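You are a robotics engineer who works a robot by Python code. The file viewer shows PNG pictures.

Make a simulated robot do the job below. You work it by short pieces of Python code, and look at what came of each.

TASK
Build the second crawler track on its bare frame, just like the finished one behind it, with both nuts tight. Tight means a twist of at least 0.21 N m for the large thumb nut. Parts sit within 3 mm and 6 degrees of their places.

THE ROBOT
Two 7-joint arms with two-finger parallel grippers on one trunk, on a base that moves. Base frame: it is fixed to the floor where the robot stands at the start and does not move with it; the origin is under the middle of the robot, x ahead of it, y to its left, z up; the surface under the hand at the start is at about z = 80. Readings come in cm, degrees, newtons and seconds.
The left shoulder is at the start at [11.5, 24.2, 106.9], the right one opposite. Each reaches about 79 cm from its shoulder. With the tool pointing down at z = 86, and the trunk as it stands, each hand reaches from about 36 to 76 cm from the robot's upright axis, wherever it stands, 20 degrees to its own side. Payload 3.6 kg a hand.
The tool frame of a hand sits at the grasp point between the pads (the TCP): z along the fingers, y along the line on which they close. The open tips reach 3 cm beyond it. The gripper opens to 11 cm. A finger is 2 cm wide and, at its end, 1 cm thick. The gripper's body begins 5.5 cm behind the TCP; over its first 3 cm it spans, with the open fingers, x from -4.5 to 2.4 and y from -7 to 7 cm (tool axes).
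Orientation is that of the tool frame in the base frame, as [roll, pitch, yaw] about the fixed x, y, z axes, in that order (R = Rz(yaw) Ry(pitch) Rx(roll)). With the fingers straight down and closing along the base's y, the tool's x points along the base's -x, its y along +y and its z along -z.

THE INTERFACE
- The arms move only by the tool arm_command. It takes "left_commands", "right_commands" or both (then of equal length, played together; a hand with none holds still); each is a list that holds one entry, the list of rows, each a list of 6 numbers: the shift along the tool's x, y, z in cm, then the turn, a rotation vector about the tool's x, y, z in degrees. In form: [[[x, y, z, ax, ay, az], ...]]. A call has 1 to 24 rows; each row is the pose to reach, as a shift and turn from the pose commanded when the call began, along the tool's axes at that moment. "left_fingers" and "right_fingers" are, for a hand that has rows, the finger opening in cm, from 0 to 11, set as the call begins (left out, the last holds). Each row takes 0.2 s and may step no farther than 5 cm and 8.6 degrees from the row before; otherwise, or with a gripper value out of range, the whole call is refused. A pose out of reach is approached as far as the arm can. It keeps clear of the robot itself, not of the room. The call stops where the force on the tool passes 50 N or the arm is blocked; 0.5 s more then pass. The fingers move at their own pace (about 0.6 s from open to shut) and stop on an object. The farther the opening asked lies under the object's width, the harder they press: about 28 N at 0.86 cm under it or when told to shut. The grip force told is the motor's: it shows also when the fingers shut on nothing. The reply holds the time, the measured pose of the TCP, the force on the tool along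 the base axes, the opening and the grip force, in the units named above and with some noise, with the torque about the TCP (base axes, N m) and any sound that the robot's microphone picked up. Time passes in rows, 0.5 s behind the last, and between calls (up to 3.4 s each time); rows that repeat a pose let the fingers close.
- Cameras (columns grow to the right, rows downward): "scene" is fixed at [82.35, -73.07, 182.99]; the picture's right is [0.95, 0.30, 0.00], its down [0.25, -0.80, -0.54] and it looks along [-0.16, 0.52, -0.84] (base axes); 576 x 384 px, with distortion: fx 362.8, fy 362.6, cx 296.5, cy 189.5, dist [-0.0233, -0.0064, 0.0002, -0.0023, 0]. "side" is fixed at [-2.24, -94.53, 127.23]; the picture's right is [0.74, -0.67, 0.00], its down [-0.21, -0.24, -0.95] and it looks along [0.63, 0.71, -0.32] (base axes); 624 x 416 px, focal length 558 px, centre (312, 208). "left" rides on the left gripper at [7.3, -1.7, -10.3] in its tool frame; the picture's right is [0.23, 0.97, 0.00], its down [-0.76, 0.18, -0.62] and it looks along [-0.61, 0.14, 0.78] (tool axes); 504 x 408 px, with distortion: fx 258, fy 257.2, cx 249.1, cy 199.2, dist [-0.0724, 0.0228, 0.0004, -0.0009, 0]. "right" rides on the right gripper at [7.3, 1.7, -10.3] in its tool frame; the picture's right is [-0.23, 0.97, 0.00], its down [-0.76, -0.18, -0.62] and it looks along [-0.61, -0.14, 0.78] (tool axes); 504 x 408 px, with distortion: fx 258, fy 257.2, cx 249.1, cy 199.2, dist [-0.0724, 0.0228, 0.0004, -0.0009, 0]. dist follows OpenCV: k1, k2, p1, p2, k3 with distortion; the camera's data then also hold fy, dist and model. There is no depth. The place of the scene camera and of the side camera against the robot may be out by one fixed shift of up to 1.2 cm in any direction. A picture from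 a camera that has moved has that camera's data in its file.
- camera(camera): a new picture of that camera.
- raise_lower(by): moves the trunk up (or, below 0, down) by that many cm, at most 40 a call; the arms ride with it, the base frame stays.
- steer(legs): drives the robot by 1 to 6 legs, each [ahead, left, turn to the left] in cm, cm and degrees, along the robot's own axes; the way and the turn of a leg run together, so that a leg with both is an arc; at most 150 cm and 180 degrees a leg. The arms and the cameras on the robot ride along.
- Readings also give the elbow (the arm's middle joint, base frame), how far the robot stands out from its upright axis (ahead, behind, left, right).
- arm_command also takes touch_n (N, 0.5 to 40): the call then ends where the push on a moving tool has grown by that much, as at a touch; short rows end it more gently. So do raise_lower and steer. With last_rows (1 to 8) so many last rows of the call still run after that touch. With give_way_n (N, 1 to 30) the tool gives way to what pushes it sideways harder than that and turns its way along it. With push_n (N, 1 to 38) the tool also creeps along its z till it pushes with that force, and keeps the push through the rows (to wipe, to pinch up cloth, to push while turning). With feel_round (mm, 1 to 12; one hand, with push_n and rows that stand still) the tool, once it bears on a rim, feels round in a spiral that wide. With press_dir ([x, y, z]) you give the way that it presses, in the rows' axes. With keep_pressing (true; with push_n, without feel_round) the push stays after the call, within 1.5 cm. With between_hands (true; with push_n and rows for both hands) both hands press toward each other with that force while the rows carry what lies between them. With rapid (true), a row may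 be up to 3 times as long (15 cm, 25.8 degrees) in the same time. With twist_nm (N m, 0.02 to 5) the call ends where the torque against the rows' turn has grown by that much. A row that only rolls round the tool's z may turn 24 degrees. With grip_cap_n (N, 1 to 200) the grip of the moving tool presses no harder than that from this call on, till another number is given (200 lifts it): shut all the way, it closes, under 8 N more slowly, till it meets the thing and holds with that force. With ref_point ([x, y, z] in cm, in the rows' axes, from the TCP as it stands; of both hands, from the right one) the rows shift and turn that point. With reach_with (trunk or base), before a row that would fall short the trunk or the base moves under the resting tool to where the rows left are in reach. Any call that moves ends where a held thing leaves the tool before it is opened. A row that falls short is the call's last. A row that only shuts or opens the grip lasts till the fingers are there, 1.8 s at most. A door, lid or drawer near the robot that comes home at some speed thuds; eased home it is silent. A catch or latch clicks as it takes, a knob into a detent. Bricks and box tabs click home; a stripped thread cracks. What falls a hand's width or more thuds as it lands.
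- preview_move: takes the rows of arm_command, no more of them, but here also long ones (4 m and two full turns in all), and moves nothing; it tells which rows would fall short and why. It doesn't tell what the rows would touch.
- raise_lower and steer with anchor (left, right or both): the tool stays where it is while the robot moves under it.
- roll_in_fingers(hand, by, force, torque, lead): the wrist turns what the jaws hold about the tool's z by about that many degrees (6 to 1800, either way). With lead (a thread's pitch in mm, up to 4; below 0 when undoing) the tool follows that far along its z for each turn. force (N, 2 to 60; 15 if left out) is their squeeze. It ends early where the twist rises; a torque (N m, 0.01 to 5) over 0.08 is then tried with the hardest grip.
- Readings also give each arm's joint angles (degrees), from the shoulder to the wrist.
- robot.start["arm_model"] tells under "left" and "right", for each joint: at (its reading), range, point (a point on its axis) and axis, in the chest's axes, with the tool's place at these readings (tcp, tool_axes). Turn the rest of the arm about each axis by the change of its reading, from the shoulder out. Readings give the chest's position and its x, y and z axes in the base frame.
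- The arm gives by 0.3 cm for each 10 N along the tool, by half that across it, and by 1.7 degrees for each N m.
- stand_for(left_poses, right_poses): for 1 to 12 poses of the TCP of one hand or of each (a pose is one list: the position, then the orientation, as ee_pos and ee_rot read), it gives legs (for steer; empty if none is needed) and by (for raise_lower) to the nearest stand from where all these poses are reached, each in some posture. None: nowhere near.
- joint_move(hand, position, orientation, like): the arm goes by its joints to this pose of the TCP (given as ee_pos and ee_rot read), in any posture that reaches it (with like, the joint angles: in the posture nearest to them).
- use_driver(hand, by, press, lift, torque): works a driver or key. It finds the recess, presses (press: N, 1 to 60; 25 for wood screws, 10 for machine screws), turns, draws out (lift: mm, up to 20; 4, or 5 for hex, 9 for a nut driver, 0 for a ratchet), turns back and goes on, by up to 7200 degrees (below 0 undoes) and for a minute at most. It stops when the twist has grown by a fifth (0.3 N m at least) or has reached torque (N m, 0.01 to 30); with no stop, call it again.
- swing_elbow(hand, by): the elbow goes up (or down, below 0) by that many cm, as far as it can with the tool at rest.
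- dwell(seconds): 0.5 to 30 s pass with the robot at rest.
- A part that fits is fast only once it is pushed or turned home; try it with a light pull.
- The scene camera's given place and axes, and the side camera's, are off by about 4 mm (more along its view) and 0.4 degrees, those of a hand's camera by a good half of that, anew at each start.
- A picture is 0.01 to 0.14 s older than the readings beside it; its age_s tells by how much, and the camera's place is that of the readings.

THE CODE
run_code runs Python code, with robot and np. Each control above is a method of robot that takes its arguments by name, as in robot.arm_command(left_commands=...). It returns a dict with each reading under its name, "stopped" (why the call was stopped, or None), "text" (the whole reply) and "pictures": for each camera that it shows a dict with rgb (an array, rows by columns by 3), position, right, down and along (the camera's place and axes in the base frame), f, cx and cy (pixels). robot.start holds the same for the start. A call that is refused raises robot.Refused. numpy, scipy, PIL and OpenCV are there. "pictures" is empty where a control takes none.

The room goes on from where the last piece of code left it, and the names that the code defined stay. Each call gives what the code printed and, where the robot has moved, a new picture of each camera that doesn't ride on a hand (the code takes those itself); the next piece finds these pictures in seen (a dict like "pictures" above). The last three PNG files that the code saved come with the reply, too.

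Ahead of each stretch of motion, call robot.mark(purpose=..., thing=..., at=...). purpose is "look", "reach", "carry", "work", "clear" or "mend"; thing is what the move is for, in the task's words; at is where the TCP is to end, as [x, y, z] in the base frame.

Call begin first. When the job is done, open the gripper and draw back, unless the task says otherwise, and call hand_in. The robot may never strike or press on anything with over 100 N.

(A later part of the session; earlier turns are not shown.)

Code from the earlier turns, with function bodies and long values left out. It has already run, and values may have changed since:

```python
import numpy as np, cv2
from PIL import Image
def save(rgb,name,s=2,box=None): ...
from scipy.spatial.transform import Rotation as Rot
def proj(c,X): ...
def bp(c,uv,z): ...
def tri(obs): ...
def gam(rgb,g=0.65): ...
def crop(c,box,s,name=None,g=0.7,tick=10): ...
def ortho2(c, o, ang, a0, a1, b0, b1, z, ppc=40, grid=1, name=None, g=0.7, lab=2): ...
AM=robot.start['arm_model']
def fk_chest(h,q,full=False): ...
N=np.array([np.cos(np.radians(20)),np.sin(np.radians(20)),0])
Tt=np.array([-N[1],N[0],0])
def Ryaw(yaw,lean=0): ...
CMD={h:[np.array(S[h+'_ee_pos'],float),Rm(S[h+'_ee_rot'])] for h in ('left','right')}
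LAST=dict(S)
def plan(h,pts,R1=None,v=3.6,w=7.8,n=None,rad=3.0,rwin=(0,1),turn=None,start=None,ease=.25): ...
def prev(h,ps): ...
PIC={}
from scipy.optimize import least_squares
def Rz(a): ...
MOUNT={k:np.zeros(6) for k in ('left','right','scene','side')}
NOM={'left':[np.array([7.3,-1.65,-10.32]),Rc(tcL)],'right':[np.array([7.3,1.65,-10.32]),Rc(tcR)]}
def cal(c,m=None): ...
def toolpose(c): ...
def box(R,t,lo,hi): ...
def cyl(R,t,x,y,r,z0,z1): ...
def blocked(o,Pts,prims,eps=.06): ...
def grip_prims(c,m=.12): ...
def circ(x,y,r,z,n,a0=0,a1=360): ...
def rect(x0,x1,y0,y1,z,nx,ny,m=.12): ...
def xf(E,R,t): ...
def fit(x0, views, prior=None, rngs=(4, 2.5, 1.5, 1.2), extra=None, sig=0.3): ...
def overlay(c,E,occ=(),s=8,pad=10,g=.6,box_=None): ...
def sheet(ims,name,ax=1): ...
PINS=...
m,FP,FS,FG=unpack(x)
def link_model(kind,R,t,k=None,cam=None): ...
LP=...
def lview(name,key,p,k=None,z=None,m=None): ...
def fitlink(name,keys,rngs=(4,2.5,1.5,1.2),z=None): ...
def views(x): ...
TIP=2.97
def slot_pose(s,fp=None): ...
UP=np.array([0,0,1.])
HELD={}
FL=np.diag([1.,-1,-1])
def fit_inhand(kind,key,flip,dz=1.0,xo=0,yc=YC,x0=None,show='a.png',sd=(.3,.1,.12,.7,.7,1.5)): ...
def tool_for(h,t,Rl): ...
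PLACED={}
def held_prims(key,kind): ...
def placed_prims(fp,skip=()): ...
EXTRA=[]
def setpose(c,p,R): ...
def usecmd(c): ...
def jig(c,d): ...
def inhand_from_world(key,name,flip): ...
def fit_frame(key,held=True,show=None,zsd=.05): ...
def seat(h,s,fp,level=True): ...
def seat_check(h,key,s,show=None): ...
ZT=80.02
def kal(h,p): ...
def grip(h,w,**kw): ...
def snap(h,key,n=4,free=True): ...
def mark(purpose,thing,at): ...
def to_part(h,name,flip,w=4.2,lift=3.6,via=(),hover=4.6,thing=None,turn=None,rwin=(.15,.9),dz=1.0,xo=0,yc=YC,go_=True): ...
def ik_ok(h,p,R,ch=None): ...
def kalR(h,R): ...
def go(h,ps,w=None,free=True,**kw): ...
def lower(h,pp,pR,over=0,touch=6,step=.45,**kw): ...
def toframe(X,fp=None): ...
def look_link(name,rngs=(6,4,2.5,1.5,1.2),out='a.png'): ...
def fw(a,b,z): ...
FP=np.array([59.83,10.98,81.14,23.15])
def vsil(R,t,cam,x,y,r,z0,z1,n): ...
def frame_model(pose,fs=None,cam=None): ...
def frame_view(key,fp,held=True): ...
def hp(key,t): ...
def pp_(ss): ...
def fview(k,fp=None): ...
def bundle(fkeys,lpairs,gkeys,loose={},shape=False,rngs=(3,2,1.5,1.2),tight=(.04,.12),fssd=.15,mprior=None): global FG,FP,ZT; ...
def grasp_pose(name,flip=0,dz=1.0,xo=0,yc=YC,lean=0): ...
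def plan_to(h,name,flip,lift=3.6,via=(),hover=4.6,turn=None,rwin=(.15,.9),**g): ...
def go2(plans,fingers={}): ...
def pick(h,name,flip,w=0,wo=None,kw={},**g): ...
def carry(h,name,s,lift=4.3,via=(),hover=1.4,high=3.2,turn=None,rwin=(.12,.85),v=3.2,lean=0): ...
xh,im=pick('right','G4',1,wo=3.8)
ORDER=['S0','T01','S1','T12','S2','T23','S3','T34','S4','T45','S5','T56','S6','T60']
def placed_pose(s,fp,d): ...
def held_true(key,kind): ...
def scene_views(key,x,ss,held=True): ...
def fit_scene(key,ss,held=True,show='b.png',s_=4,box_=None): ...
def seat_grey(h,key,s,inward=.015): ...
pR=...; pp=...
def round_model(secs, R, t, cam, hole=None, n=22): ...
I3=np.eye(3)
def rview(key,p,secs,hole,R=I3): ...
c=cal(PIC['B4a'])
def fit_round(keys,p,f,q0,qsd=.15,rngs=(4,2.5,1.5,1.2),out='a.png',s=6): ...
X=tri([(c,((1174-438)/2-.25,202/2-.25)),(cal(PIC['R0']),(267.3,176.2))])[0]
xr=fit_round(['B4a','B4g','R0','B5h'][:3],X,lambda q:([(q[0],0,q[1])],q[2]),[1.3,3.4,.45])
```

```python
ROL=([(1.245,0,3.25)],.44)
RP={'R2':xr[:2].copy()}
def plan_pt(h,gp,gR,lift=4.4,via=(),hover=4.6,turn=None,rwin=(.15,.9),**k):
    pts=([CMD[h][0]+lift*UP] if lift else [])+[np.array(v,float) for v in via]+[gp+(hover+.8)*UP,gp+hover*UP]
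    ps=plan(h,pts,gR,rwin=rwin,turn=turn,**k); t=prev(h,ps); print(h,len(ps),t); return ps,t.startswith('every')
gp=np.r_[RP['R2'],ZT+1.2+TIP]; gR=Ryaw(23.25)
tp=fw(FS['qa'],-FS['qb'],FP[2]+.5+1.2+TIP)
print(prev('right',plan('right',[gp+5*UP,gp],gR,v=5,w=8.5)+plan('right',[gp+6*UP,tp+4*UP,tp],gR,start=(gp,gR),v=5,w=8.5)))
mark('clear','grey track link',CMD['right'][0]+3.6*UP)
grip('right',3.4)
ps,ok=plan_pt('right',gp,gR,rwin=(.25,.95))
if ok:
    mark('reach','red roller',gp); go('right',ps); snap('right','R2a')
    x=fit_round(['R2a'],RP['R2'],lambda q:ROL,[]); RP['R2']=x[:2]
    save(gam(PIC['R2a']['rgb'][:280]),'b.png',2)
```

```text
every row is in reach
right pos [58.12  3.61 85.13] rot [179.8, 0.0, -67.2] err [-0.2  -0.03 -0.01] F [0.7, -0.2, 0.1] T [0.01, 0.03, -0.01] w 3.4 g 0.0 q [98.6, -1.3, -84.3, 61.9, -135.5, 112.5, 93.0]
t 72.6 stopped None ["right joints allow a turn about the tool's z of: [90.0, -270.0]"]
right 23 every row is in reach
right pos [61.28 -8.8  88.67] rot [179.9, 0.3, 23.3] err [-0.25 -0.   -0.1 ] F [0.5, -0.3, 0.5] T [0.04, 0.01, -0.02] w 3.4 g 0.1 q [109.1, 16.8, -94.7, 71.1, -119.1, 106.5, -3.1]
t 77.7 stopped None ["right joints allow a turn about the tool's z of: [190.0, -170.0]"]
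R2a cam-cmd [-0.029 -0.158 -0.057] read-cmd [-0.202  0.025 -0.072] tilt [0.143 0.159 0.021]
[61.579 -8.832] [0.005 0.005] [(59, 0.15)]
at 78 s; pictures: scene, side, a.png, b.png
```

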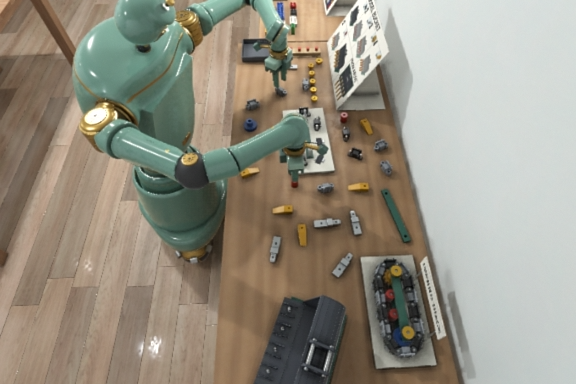

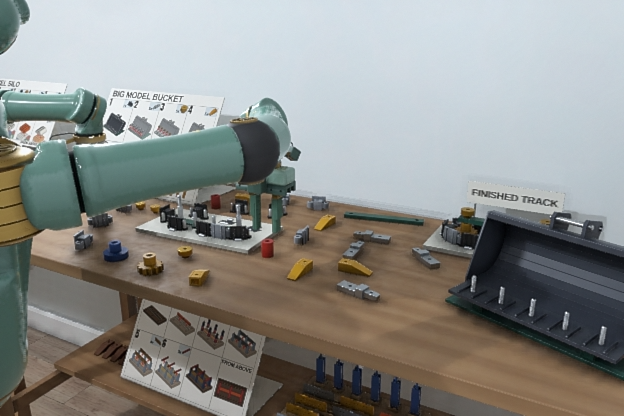

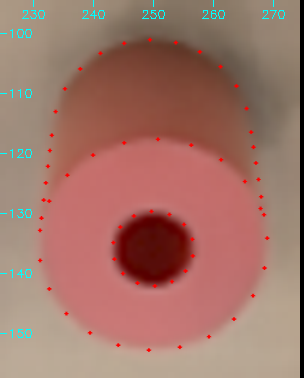

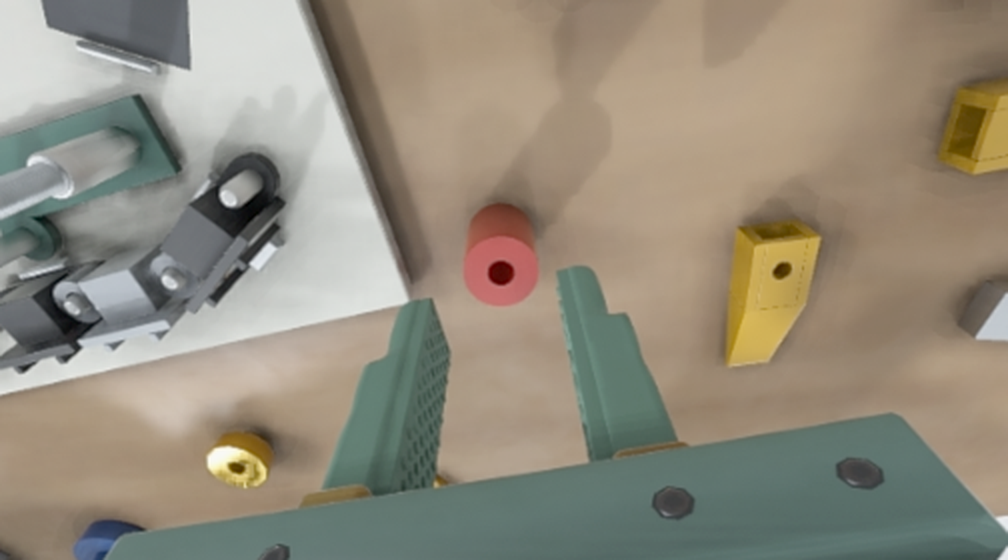

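```python
def fit_round_inhand(key,model,z0,sd=(.15,.06,.04,.2,.2),x0=None,s=7):
    c=PIC[key]; p,R=toolpose(c)
    def V(x): 
        Rl=R@Rot.from_rotvec(np.radians([x[3],x[4],0])).as_matrix()@FL
        return [rview(key,p+R@x[:3],*model,R=Rl)]
    x0=np.array([0,0,z0,0,0.]) if x0 is None else x0
    x,sd_,info=fit(x0,V,(x0,sd),(3,2,1.5,1.2)); print('in hand',x,sd_,info)
    HELD[c['hand']]=(x[:3].copy(),Rot.from_rotvec(np.radians([x[3],x[4],0])).as_matrix()@FL,x.copy())
    return overlay(*V(x)[0],s=s,pad=14)
def pick_round(h,name,xy,gR,dz,model,thing,wo=None,w=0,**kw):
    gp=np.r_[xy,ZT+dz+TIP]; H=CMD[h][0][2]-gp[2]
    ps=plan(h,[gp+H*.6*UP,gp],gR,n=6,rwin=(0,.55),rad=1.2); mark('reach',thing,gp)
    go(h,ps,wo,quiet=True); grip(h,w,**kw); snap(h,name+'g')
    return fit_round_inhand(name+'g',model,CMD[h][0][2]-ZT)
im=pick_round('right','R2',RP['R2'],gR,1.2,ROL,'red roller',wo=3.8); Image.fromarray(im).save('a.png')
def held_true(key,kind):
    c=PIC[key]; p,R=toolpose(c); th,Rh=HELD[c['hand']][:2]; R2=R@Rh; t=p+R@th
    if HK.get(c['hand']): return [cyl(R2,t,0,0,r+.12,z0-.1,z1+.1) for r,z0,z1 in HK[c['hand']]]
    return [box(R2,t,(-1.9,.75,-.1),(1.9,1.7,3.2)),box(R2,t,(-2,-.9,-.1),(2,.9,2.4)),cyl(R2,t,2,0,.9,.2,1.95),cyl(R2,t,-2,0,.9,.2,1.95)]
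held_prims=held_true
HK={'right':ROL[0]}
def post_target(h,fp,a,b,z,R=None):
    R=CMD[h][1] if R is None else R
    t=np.array(fp[:3])+Rz(fp[3])@np.array([a,b,z]); return t-R@HELD[h][0]
if abs(LAST['right_gripper_width']-2.43)<.1:
    pp=post_target('right',FP,FS['qa'],-FS['qb'],FS['gh']+.06)+np.array([.1,0,0])
    ps=plan('right',[CMD['right'][0]+5.8*UP,pp+4.9*UP,pp+3.6*UP],gR,rad=2.5,v=3.2); t=prev('right',ps); print(t)
    if t.startswith('every'):
        mark('carry','red roller',pp); go('right',ps); snap('right','R2h'); fp=fit_frame('R2h',show='b.png')
        pp=post_target('right',fp,FS['qa'],-FS['qb'],FS['gh']+.06); print(pp-CMD['right'][0])
```

```text
right pos [61.49 -8.98 84.2 ] rot [-179.9, -0.1, 23.2] err [-0.08 -0.14  0.02] F [0.2, -0.1, 1.1] T [-0.02, 0.02, -0.02] w 2.41 g 27.4 q [104.2, 16.6, -95.3, 70.5, -120.8, 101.4, -0.8]
t 79.8 stopped None ["right joints allow a turn about the tool's z of: [190.0, -170.0]"]
R2g cam-cmd [ 0.192 -0.066 -0.111] read-cmd [-0.117 -0.127  0.04 ] tilt [ 0.06  -0.119  0.02 ]
in hand [-0.034 -0.001  4.173 -0.129 -0.028] [0.016 0.01  0.025 0.161 0.145] [(39, 0.06)]
every row is in reach
right pos [59.39  8.06 89.43] rot [-179.9, -0.2, 23.2] err [-0.01  0.15  0.03] F [0.4, -0.3, -1.1] T [0.0, 0.0, 0.0] w 2.41 g 28.0 q [108.8, -12.1, -93.8, 45.6, -119.2, 108.1, -0.4]
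t 82.2 stopped None ["right joints allow a turn about the tool's z of: [180.0, -170.0]"]
R2h cam-cmd [0.097 0.091 0.049] read-cmd [-0.028  0.111  0.018] tilt [ 0.052 -0.097  0.023]
frame [59.901 10.972 81.127 23.276] d [ 0.042 -0.003  0.025  0.026] [0.003 0.003 0.008 0.019] [(190, 0.19)]
[-0.072 -0.045 -3.589]
at 82 s; pictures: scene, side, a.png, b.png
```

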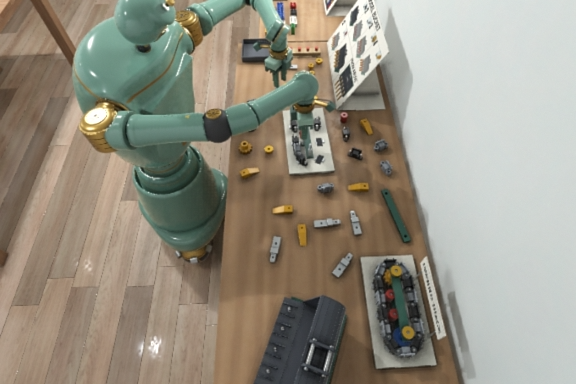

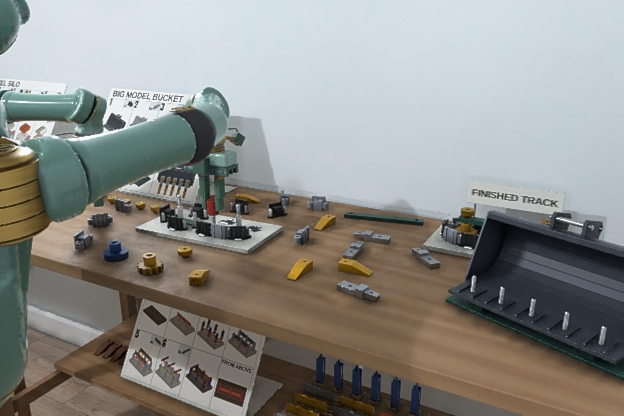

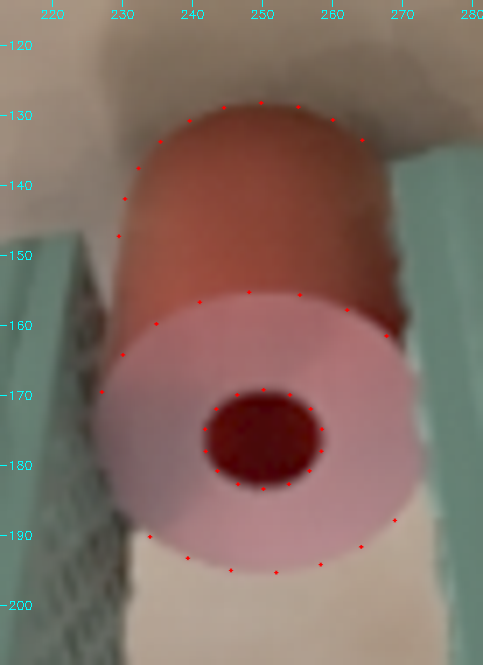

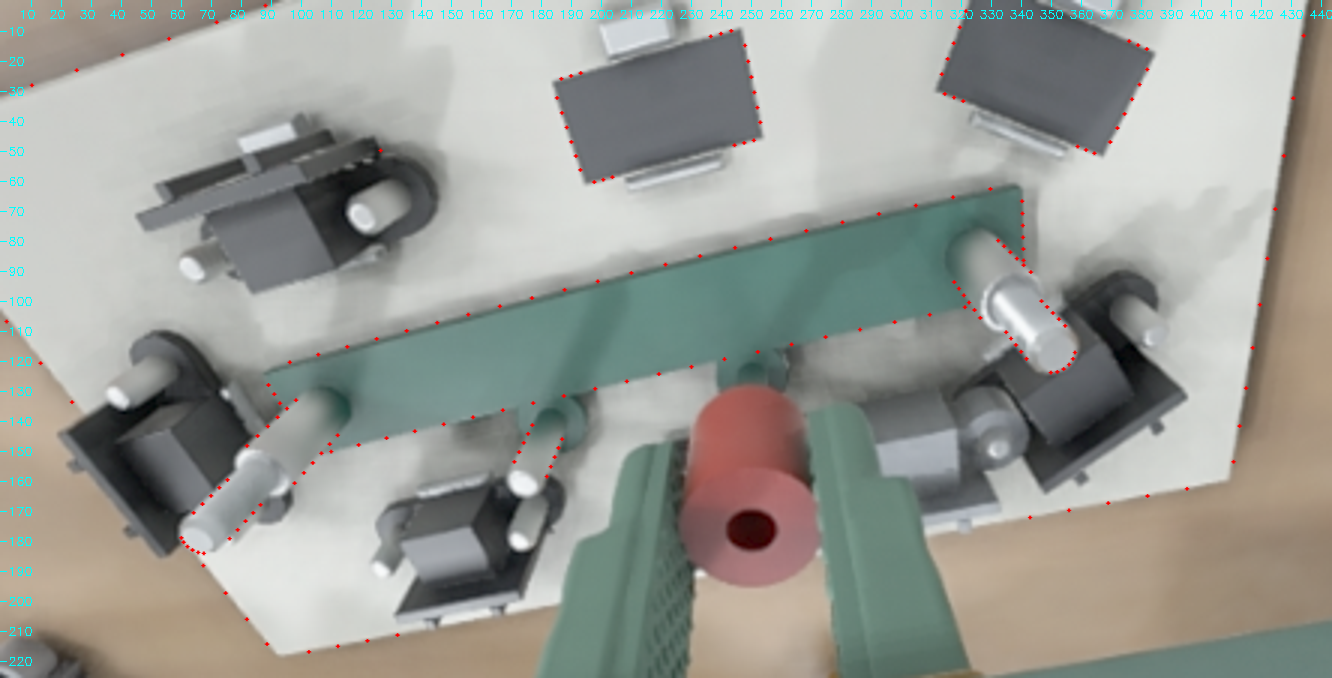

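```python
r=lower('right',pp,CMD['right'][1],over=0,touch=7,step=.45)
c=snap('right','R2s',free=False); crop(c,(170,80,350,240),5,'a.png',g=.7)
x,sd,info=fit(FP,lambda x:[frame_view('R2s',x,True)],(FP,[.5,.5,.5,1]),(4,2.5,1.5,1.2))
print(toframe(CMD['right'][0]+CMD['right'][1]@HELD['right'][0],x),info)
```

```text
right pos [59.2   7.97 85.84] rot [-179.9, -0.2, 23.2] err [-0.15  0.07  0.02] F [1.5, 0.2, 1.0] T [0.01, -0.01, 0.01] w 2.41 g 28.0 q [105.0, -11.7, -94.6, 46.4, -120.2, 104.3, 1.9]
t 84.1 stopped None ["right joints allow a turn about the tool's z of: [180.0, -170.0]"]
height over seat 0.01722120973765584
R2s cam-cmd [ 0.026 -0.099 -0.057] read-cmd [-0.147  0.067  0.017] tilt [ 0.215 -0.19   0.057]
[-1.787 -2.608  0.585] [(176, 0.16)]
at 84 s; pictures: scene, side, a.png
```

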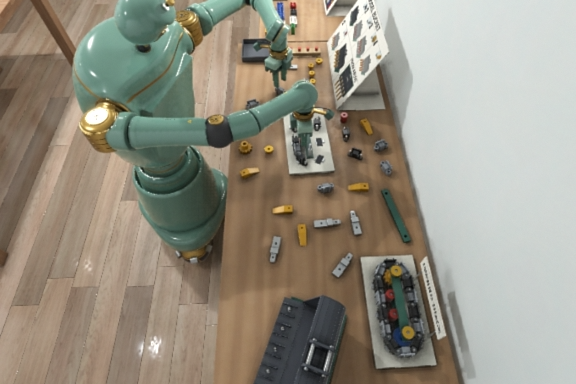

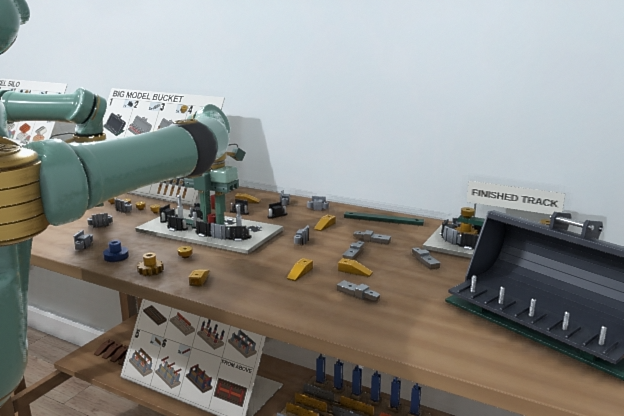

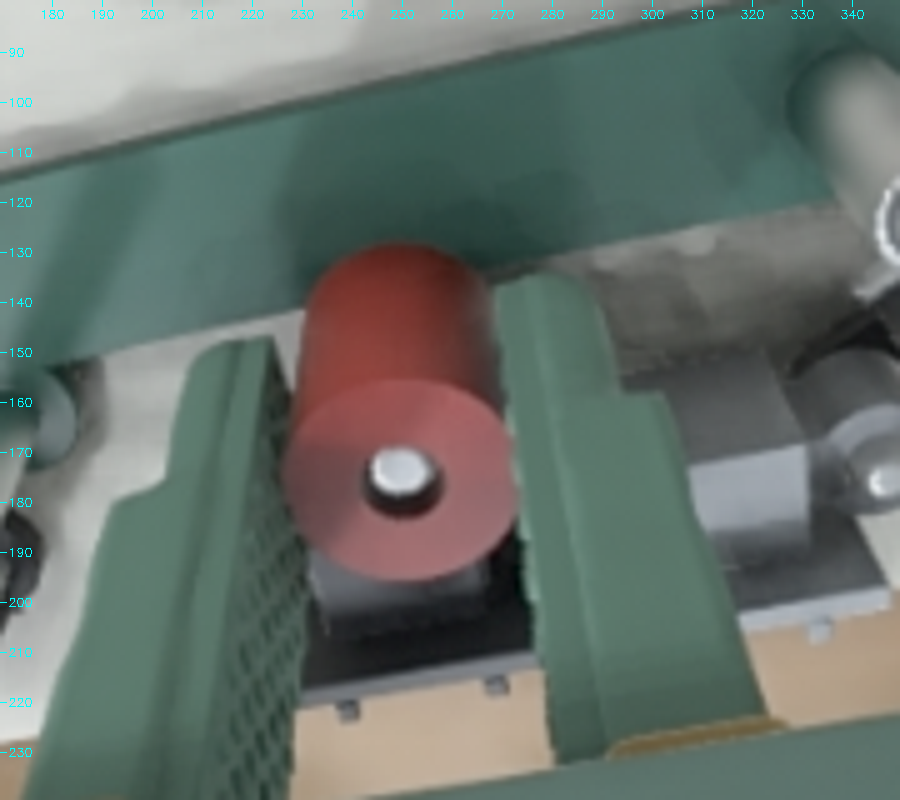

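```python
EXTRA.append((FS['qa'],-FS['qb'],1.35,0,3.85))
for q4 in (2,10,20,30,46,60,144):
    q=list(AM['right']['at']); q[3]=q4; T,Rt,ax,pt=fk_chest('right',q,True); print(q4,round(np.linalg.norm(pt[5]-pt[1]),1),end=' | ')
print()
sheet([crop(PIC['R0'],(275,15,325,70),10,g=.8),crop(PIC['R0'],(345,0,400,35),10,g=.6)],'a.png')
sheet([crop(PIC['D0'],(98,233,168,282),12,g=.6),crop(PIC['D0'],(170,238,200,262),16,g=.7)],'b.png')
sheet([crop(PIC['B1h'],(0,0,50,220),4,g=.7),crop(PIC['G4h'],(355,95,425,160),8,g=.9),crop(PIC['G2a'],(435,165,504,235),8,g=.9)],'c.png')
```

```text
2 60.1 | 10 60.3 | 20 60.1 | 30 59.5 | 46 57.5 | 60 54.9 | 144 24.2 |
at 84 s; pictures: a.png, b.png, c.png
```

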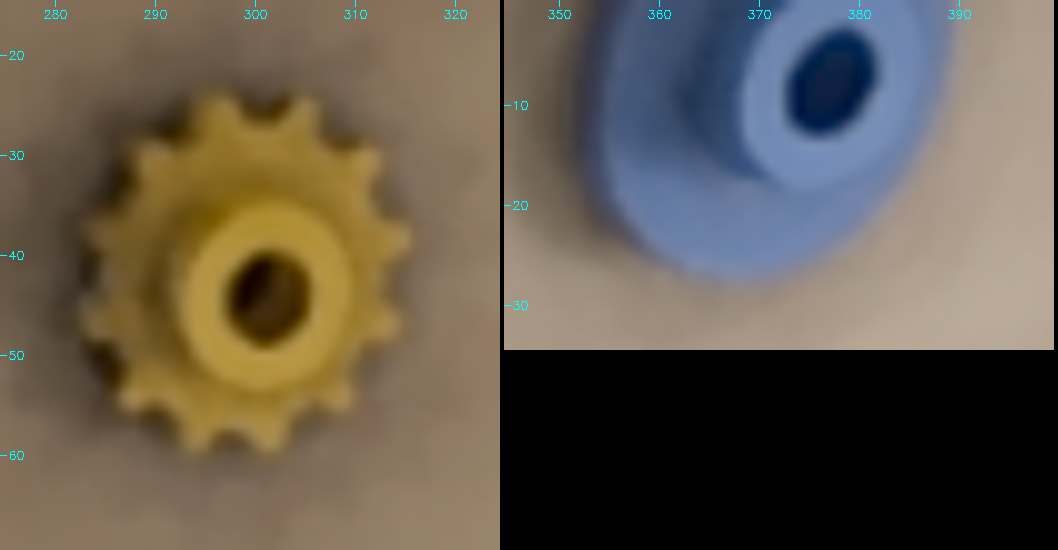

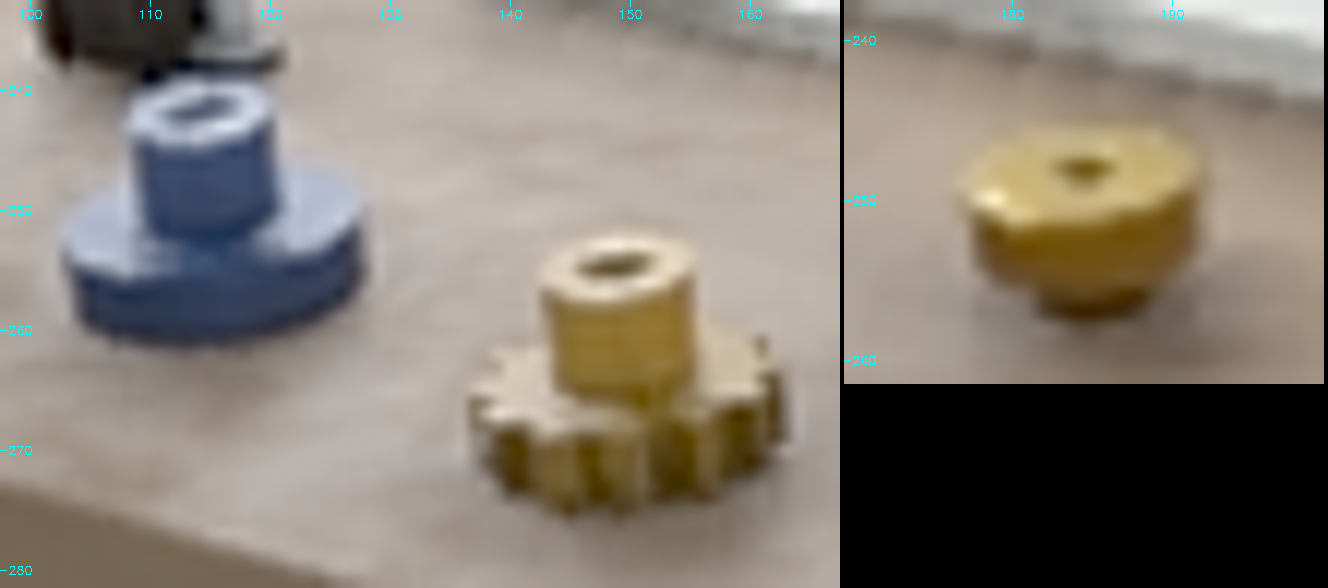

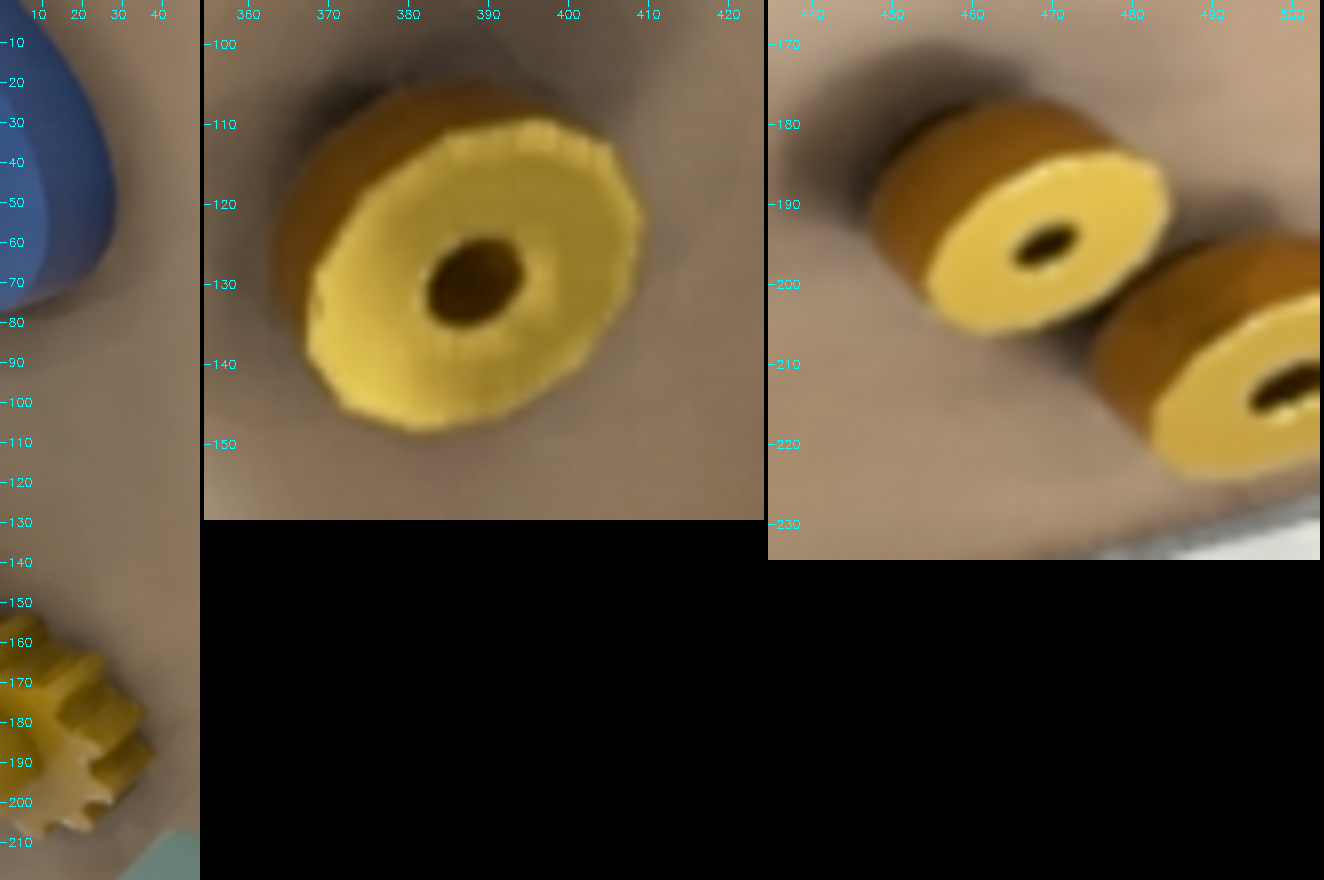

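```python
Wp=np.array([fw(-7.78,15,81.12),fw(-7.78,-15,81.12),fw(7.78,-15,81.12),fw(0,8,87.6),fw(0,-8,87.6)])
uv=np.array([(134.9,227.6),(247.6,250.1),(282.6,225.4),(178.3,195.5),(237.6,204.5)])
s=least_squares(lambda m:np.r_[(proj(cal(PIC['D0'],m),Wp)-uv).ravel()/.5,m/np.array([.8,.8,.8,.4,.4,.4])],np.zeros(6)); MOUNT['side']=s.x; print(s.x,s.fun[:10]*.5)
LP0={n:list(LP[n]) for n in LP}
def fixed_views(key,m,names):
    cc=cal(PIC[key],m); E,occ=frame_model(FP,None,cc); V=[(cc,E,occ)]
    for n in names:
        p=LP0[n]; V.append((cc,*link_model(n[0],Rz(p[2]),np.array([p[0],p[1],ZT]),None,cc)))
    V.append((cc,*round_model(ROL[0],I3,np.r_[RP['R2'],ZT],cc,ROL[1])))
    return V
for key,cam,names in (('D0','side',['B1','B2','B4','B5','G1','G2','G3','G4']),('S0','scene',['B1','B2','B3','B4','B5','G1','G2','G3','G4','B6'])):
    m,sd,info=fit(MOUNT[cam],lambda m:fixed_views(key,m,names),(np.zeros(6),[.8,.8,.8,.4,.4,.4]),(2,1.5,1.2)); MOUNT[cam]=m; print(m,info)
WH=lambda q:([(q[0],0,q[1]),(q[2],q[1],q[3])],q[4])
X=tri([(cal(PIC['R0']),(377.2,7.7)),(cal(PIC['D0']),(114.2,241.5))]); print(X)
xi=fit_round(['R0','D0','S0','B1a','B1h'],X[0],WH,[2.5,1.2,1.25,3.3,.68],out='a.png',s=3)
X=tri([(cal(PIC['R0']),(301.3,44.2)),(cal(PIC['D0']),(148.8,254.5))]); print(X)
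xs=fit_round(['R0','D0','S0'],X[0],lambda q:([(q[0],xi[3],q[1])],q[2]),[1.25,3.3,.68],out='b.png',s=5)
ortho2(cal(PIC['R0']),xs[:2],0,-3.5,3.5,-3.5,3.5,ZT+xi[3],ppc=80,grid=.5,lab=1,name='c.png')
```

```text
[-0.282  0.219  0.133  0.328  0.075  0.022] [-0.194  0.204 -0.072 -0.357  0.013  0.165  0.343 -0.14  -0.099  0.178]
[0.103 0.676 0.629 0.134 0.277 0.173] [(341, 0.17), (101, 0.33), (104, 0.28), (96, 0.35), (105, 0.25), (107, 0.21), (100, 0.37), (97, 0.33), (111, 0.24), (59, 0.25)]
[ 0.604  0.609  1.243 -0.061  0.171  0.122] [(352, 0.14), (107, 0.21), (110, 0.29), (116, 0.34), (116, 0.21), (123, 0.19), (111, 0.35), (112, 0.44), (121, 0.33), (122, 0.28), (111, 0.23), (59, 0.18)]
(array([37.708, 10.84 , 83.396]), [array([-0.,  0.]), array([0., 0.])])
[37.727 10.916  2.457  1.346  1.186  3.289  0.597] [0.006 0.011 0.007 0.015 0.009 0.017 0.011] [(64, 0.19), (99, 0.27), (92, 0.16), (26, 0.92), (12, 0.43)]
(array([40.029,  0.221, 83.337]), [array([-0. ,  0.1]), array([-0.,  0.])])
[40.06   0.229  1.183  3.297  0.604] [0.009 0.01  0.007 0.016 0.011] [(56, 0.1), (59, 0.2), (59, 0.23)]
at 84 s; pictures: a.png, b.png, c.png
```

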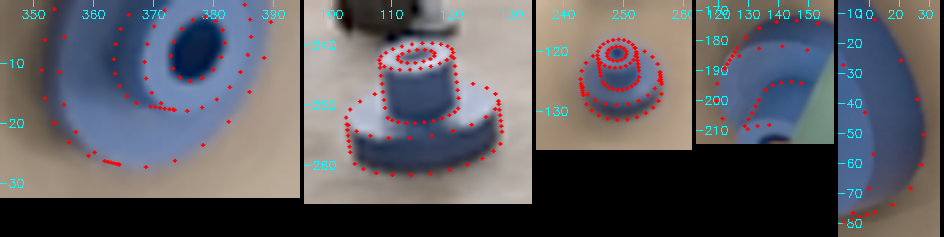

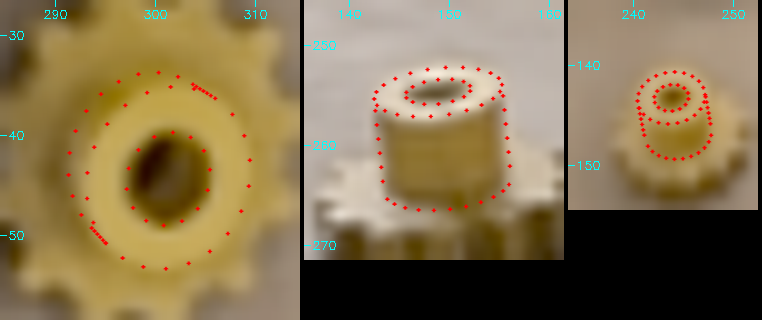

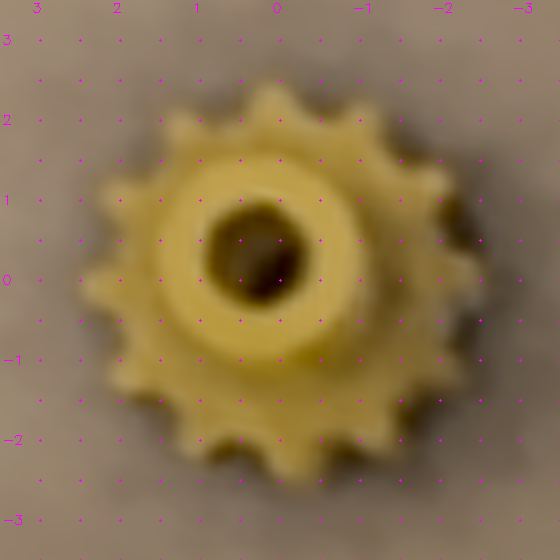

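```python
c=cal(PIC['S0'])
cs=bp(c,[(350+95/9-.5,245+105/9-.5),(350+562/9-.5,245+88/9-.5),(350+781/9-.5,245+1075/9-.5),(350+236/9-.5,245+1110/9-.5)],81.12); print(cs)
d=cs[0]-cs[3]+cs[1]-cs[2]; F2=np.r_[cs.mean(0)[:2],81.12,np.degrees(np.arctan2(d[1],d[0]))-90]; print(F2)
def V2(x):
    return [(cal(PIC[k]),xf(rect(-FS['A'],FS['A'],-FS['B'],FS['B'],0,14,26,.04),Rz(x[2]),np.r_[x[:2],81.12]),[box(Rz(x[2]),np.r_[x[:2],81.12],(-5.8,-13,0),(5.8,13,3.2))]) for k in ('S0',)]
x,sd,info=fit(F2[[0,1,3]],V2); F2=np.r_[x[:2],81.12,x[2]]; print(F2,info)
S1_=snap('scene','S1',24)
o=F2[:2]+(Rz(F2[3])@np.array([0,8,0]))[:2]
a=ortho2(cal(S1_),o,F2[3],-5,5,-5,5,81.12+.46+1.35,ppc=70,grid=0,g=.9)
for k in range(12):
    an=np.radians(30*k); cv2.circle(a,(int(350-70*2.5*np.sin(an)),int(350-70*2.5*np.cos(an))),3,(255,0,255),-1)
b=ortho2(cal(S1_),F2[:2],F2[3],-8,8,-15,15,81.12+2.2,ppc=35,grid=0,g=.7)
for p in PINS: cv2.circle(b,(int((15-p[1])*35),int((8-p[0])*35)),3,(255,0,255),-1)
sheet([a,b],'a.png')
crop(PIC['D0'],(425,195,500,260),14,'b.png',g=.6)
print(tri([(cal(PIC['S0']),(350+416/9-.5,245+232/9-.5)),(cal(PIC['D0']),(467.5,208.6))]),o)
```

```text
[[ 88.109 -27.814  81.12 ]
 [102.707 -22.591  81.12 ]
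 [112.976 -50.582  81.12 ]
 [ 98.403 -56.017  81.12 ]]
[100.549 -39.251  81.12   20.1  ]
[100.523 -39.376  81.12   20.078] [(80, 0.09)]
(array([ 97.833, -31.887,  87.848]), [array([ 0. , -0.1]), array([0., 0.])]) [ 97.776 -31.862]
at 84 s; pictures: a.png, b.png
```

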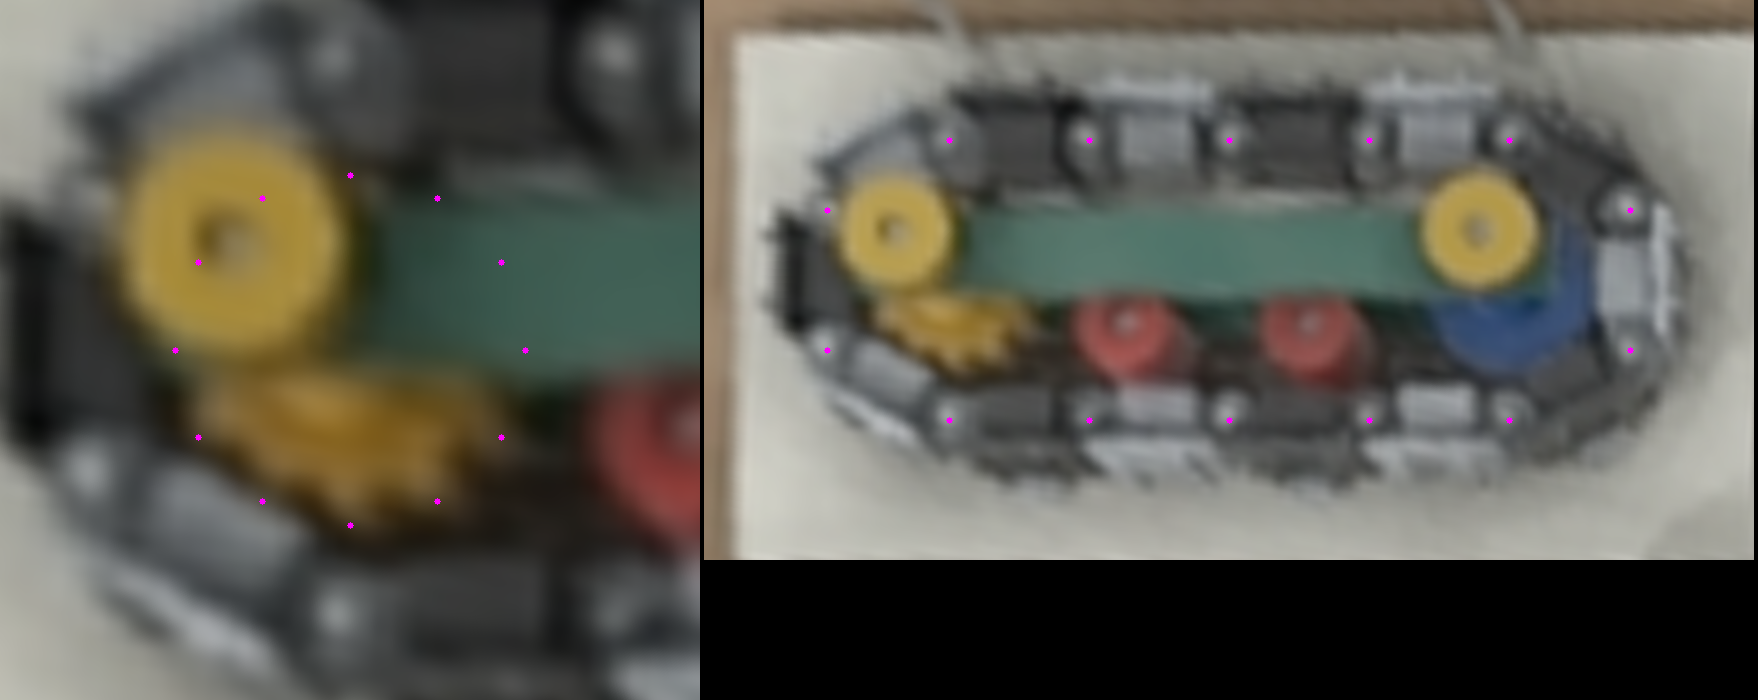

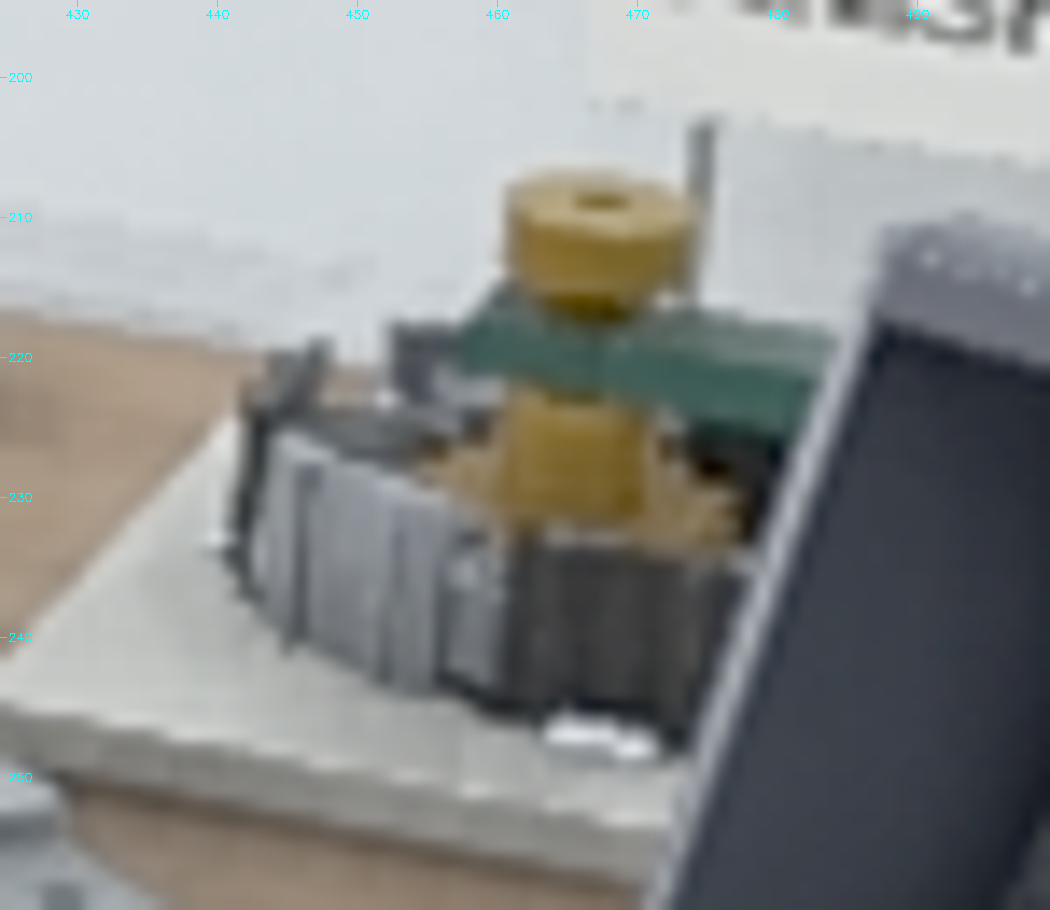

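```python
cS_,cD_=cal(PIC['S0']),cal(PIC['D0'])
h1=tri([(cS_,(385.2,192.8)),(cD_,(350.5,212.7))]); h2=tri([(cS_,(405,235.5)),(cD_,(416.1,219.1))]); print(h1,h2,np.linalg.norm(h1[0]-h2[0]))
NUT=lambda q:([(q[0],0,q[1]),(q[2],q[1],q[3])],q[4])
xn1=fit_round(['G4h','R0','D0','S0','R2a'],bp(cal(PIC['R0']),(314.8,95.7),81.9),NUT,[.85,.65,1.5,1.85,.4],out='a.png',s=4)
xn2=fit_round(['L0','S0','G2a'],bp(cal(PIC['L0']),(372.7,157.7),81.9),lambda q:([(xn1[2],0,xn1[3]),(q[0],xn1[3],xn1[5])],q[1]),[1.5,.4],out=None)
xn3=fit_round(['L0','S0','G2a'],bp(cal(PIC['L0']),(357.2,138),81.7),lambda q:([(.7,0,.5),(q[0],.5,q[2])],q[1]),[1.3,.3,1.7],out=None)
xr1=fit_round(['B1a','L0','D0','S0'],bp(cal(PIC['B1a']),(480.5,270.3),83.25),lambda q:ROL,[],out=None); RP['R1']=xr1[:2]
LP['B7']=[78.3,9.6,-10]; LP['G6']=[86.3,16,45]; LP['G7']=[89.6,6.6,-50]
for n in ('B7','G6','G7'): fitlink(n,['S0','D0'],(2.5,2,1.5,1.2))
fitlink('G5',['R0','B4a'],(2.5,2,1.5,1.2))
sheet([overlay(*lview(n,k,LP[n]),s=12 if k=='S0' else 8,pad=5) for n in ('B7','G6','G7') for k in ('S0','D0')],'b.png')
```

```text
(array([91.264, -3.505, 80.976]), [array([ 0. , -0.1]), array([0., 0.])]) (array([ 99.838, -16.99 ,  80.932]), [array([0., 0.]), array([-0.1,  0. ])]) 15.979938628874589
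[48.523  1.878  0.818  0.565  1.444  1.679  0.421] [0.007 0.005 0.022 0.018 0.004 0.009 0.006] [(56, 0.21), (59, 0.3), (72, 0.31), (59, 0.11), (62, 0.22)]
[52.36  54.223  1.43   0.37 ] [0.009 0.009 0.008 0.012] [(59, 0.12), (66, 0.22), (43, 0.43)]
[49.994 50.28   1.208  0.294  1.663] [0.011 0.012 0.006 0.008 0.015] [(59, 0.19), (58, 0.35), (66, 0.33)]
[70.273 24.7  ] [0.014 0.011] [(35, 0.57), (44, 0.3), (59, 0.4), (59, 0.18)]
B7 [78.143  9.026 -6.651] [0.016 0.019 0.603] [(127, 0.3), (118, 0.24)]
G6 [86.184 15.38  43.866] [0.022 0.023 0.647] [(115, 0.31), (100, 0.43)]
G7 [ 89.318   6.305 -49.51 ] [0.018 0.019 0.673] [(115, 0.32), (111, 0.43)]
G5 [  71.834   -7.335 -150.052] [0.006 0.006 0.244] [(115, 0.27), (62, 0.13)]
at 84 s; pictures: a.png, b.png
```

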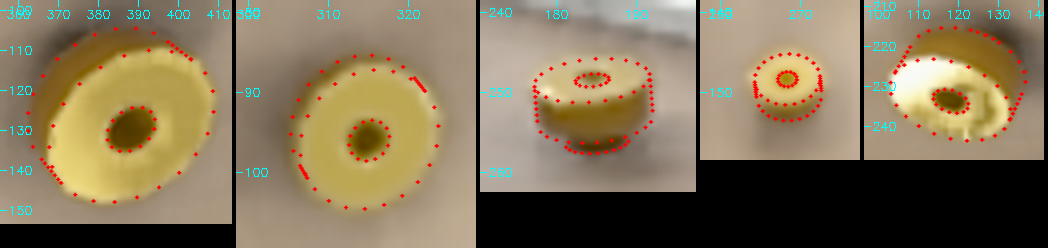

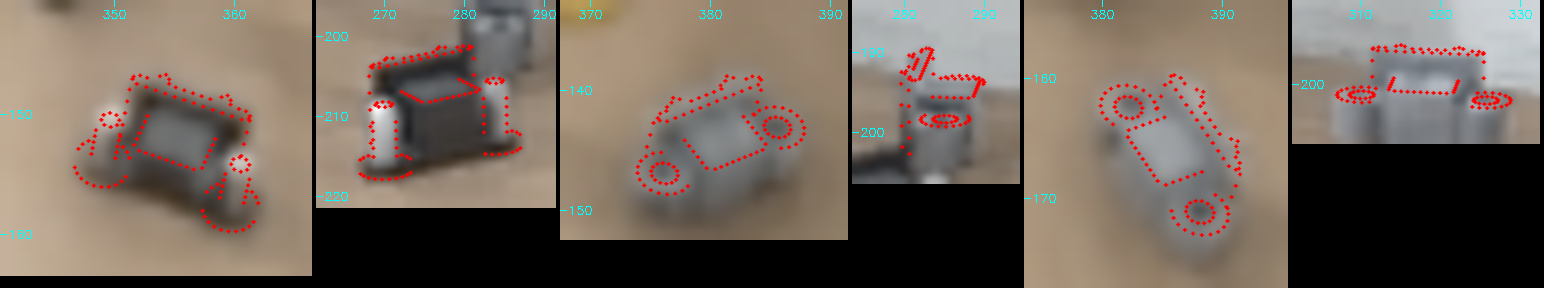

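```python
BARC=(h1[0]+h2[0])[:2]/2
def sh(x,y,hd,s): return np.array([x,y])+Rz(hd)[:2,:2]@np.array([11.15,24.2*s])
best=[]
for nb in (9,10,11,12):
  b=[]
  for t in np.arange(-30,15,.5):
    for hd in range(20,80):
        x,y=(N*nb+Tt*t)[:2]; r_=sh(x,y,hd,-1); l_=sh(x,y,hd,1); D=lambda s,p:np.hypot(np.linalg.norm(s-np.array(p)),3.5)
        far=[D(r_,p) for p in ((85.9,15.6),(89.6,6.5),BARC)]; 
        lf=[D(l_,(63,3.6)),D(l_,(56.7,18.3)),D(l_,(52.4,54.2))]
        b.append((max(far),max(far+lf[1:]),max(far+lf),round(x,1),round(y,1),hd,np.round(far,1),np.round(lf,1),round(D(r_,(48.5,1.9)),1)))
  for i in range(3): print(nb,i,min([e for e in b if e[-1]>25],key=lambda e:e[i])[3:])
```

```text
9 0 (np.float64(18.7), np.float64(-25.1), 70, array([56.1, 53.3, 52. ]), array([64.1, 62.1, 80.3]), np.float64(25.3))
9 1 (np.float64(13.1), np.float64(-9.6), 41, array([60.6, 58.9, 59.2]), array([58.8, 51.3, 60.5]), np.float64(25.3))
9 2 (np.float64(13.1), np.float64(-9.6), 41, array([60.6, 58.9, 59.2]), array([58.8, 51.3, 60.5]), np.float64(25.3))
10 0 (np.float64(19.7), np.float64(-24.8), 69, array([55.5, 52.6, 51.1]), array([62.7, 60.7, 79. ]), np.float64(25.3))
10 1 (np.float64(14.4), np.float64(-10.2), 41, array([60. , 58.1, 58. ]), array([57.4, 50. , 59.9]), np.float64(25.3))
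10 2 (np.float64(14.4), np.float64(-10.2), 41, array([60. , 58.1, 58. ]), array([57.4, 50. , 59.9]), np.float64(25.3))
11 0 (np.float64(20.6), np.float64(-24.4), 68, array([54.9, 51.9, 50.2]), array([61.4, 59.3, 77.6]), np.float64(25.3))
11 1 (np.float64(15.6), np.float64(-10.8), 41, array([59.3, 57.3, 56.9]), array([56.1, 48.8, 59.3]), np.float64(25.4))
11 2 (np.float64(15.6), np.float64(-10.8), 41, array([59.3, 57.3, 56.9]), array([56.1, 48.8, 59.3]), np.float64(25.4))
12 0 (np.float64(21.5), np.float64(-24.1), 67, array([54.3, 51.1, 49.3]), array([60. , 57.8, 76.3]), np.float64(25.4))
12 1 (np.float64(16.7), np.float64(-10.9), 41, array([58.6, 56.4, 55.8]), array([54.9, 47.7, 58.6]), np.float64(25.2))
12 2 (np.float64(16.7), np.float64(-10.9), 41, array([58.6, 56.4, 55.8]), array([54.9, 47.7, 58.6]), np.float64(25.2))
at 84 s; pictures: none, as the robot has not moved
```

```python
HK['right']=None
mark('clear','red roller',[57,-30,95])
grip('right',3.4)
ps=plan('right',[CMD['right'][0]+6.5*UP,(57,-30,95)],Ryaw(123),rwin=(.17,1),v=4.2); t=prev('right',ps); print(len(ps),t)
go('right',ps)
snap('left','G2a2'); fitlink('G2',['G2a2'],(2,1.5,1.2))
xh,im=pick('left','G2',0)
Image.fromarray(im).save('a.png')
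if abs(LAST['left_gripper_width']-2.29)<.08:
    c=carry('left','G2','T60',lift=5,hover=3.4,high=4.8)
    if c: pp,pR=seat_grey('left','G2h','T60')
```

```text
right pos [59.14  7.88 85.89] rot [-179.9, -0.2, 23.2] err [-0.21 -0.02  0.07] F [-0.2, -0.1, 0.4] T [0.01, -0.03, -0.06] w 3.38 g 0.1 q [104.9, -11.7, -94.6, 46.5, -120.2, 104.3, 2.1]
t 84.7 stopped None ["right joints allow a turn about the tool's z of: [180.0, -170.0]"]
21 every row is in reach
right pos [ 56.86 -29.98  95.1 ] rot [179.8, -0.1, 122.8] err [-0.14  0.02  0.1 ] F [-0.1, -0.1, -0.1] T [-0.01, 0.01, -0.02] w 3.38 g 0.1 q [126.4, 49.4, -108.0, 91.0, -110.3, 106.6, -117.4]
t 89.4 stopped None ["right joints allow a turn about the tool's z of: [310.0, -50.0]"]
G2a2 cam-cmd [-0.005  0.015 -0.027] read-cmd [ 0.035 -0.014 -0.075] tilt [ 0.037 -0.141 -0.096]
G2 [ 42.766  31.532 162.436] [0.004 0.003 0.11 ] [(129, 0.18)]
left pos [42.69 31.25 83.99] rot [180.0, -0.1, 162.4] err [0.05 0.06 0.03] F [0.3, 0.3, -0.2] T [0.01, 0.02, -0.03] w 2.31 g 28.1 q [98.4, 72.1, -90.8, 126.4, 116.2, -103.1, 69.1]
t 91.6 stopped None ["left joints allow a turn about the tool's z of: [270.0, -100.0]"]
G2g cam-cmd [-0.027  0.071 -0.05 ] read-cmd [0.05  0.048 0.044] tilt [ 0.134  0.02  -0.082]
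[-0.021  0.37   3.945  0.     0.     0.   ]
in hand [ 0.041  0.394  3.946  0.128 -0.039 -0.033] [0.013 0.006 0.018 0.125 0.125 0.094] [(107, 0.15)]
19 every row is in reach
left pos [52.97 18.89 88.38] rot [180.0, 0.0, 83.2] err [ 0.1   0.15 -0.07] F [0.0, 0.0, -0.7] T [0.02, -0.01, -0.05] w 2.31 g 28.1 q [97.7, 41.2, -79.3, 103.5, 126.2, -119.4, 5.2]
t 95.7 stopped None ["left joints allow a turn about the tool's z of: [200.0, -200.0]"]
G2h cam-cmd [-0.073  0.11  -0.011] read-cmd [ 0.099  0.109 -0.055] tilt [-0.023 -0.114 -0.064]
frame d [ 0.03  -0.047 -0.029  0.112] [0.008 0.009 0.012 0.039] [(93, 0.18), (20, 0.11), (95, 0.35)]
  S6 [-0.011 -0.024  0.225] [0.019 0.018 0.66 ]
  S0 [-0.009  0.065 -0.289] [0.007 0.009 0.164]
pin gap 4.0622067362384255 mid off [ 0.029 -0.002  0.08 ] yaw off 0.920561275102898
correction [ 0.014 -0.088 -3.336] turn 0.668235148691565
at 96 s; pictures: scene, side, a.png, b.png
```

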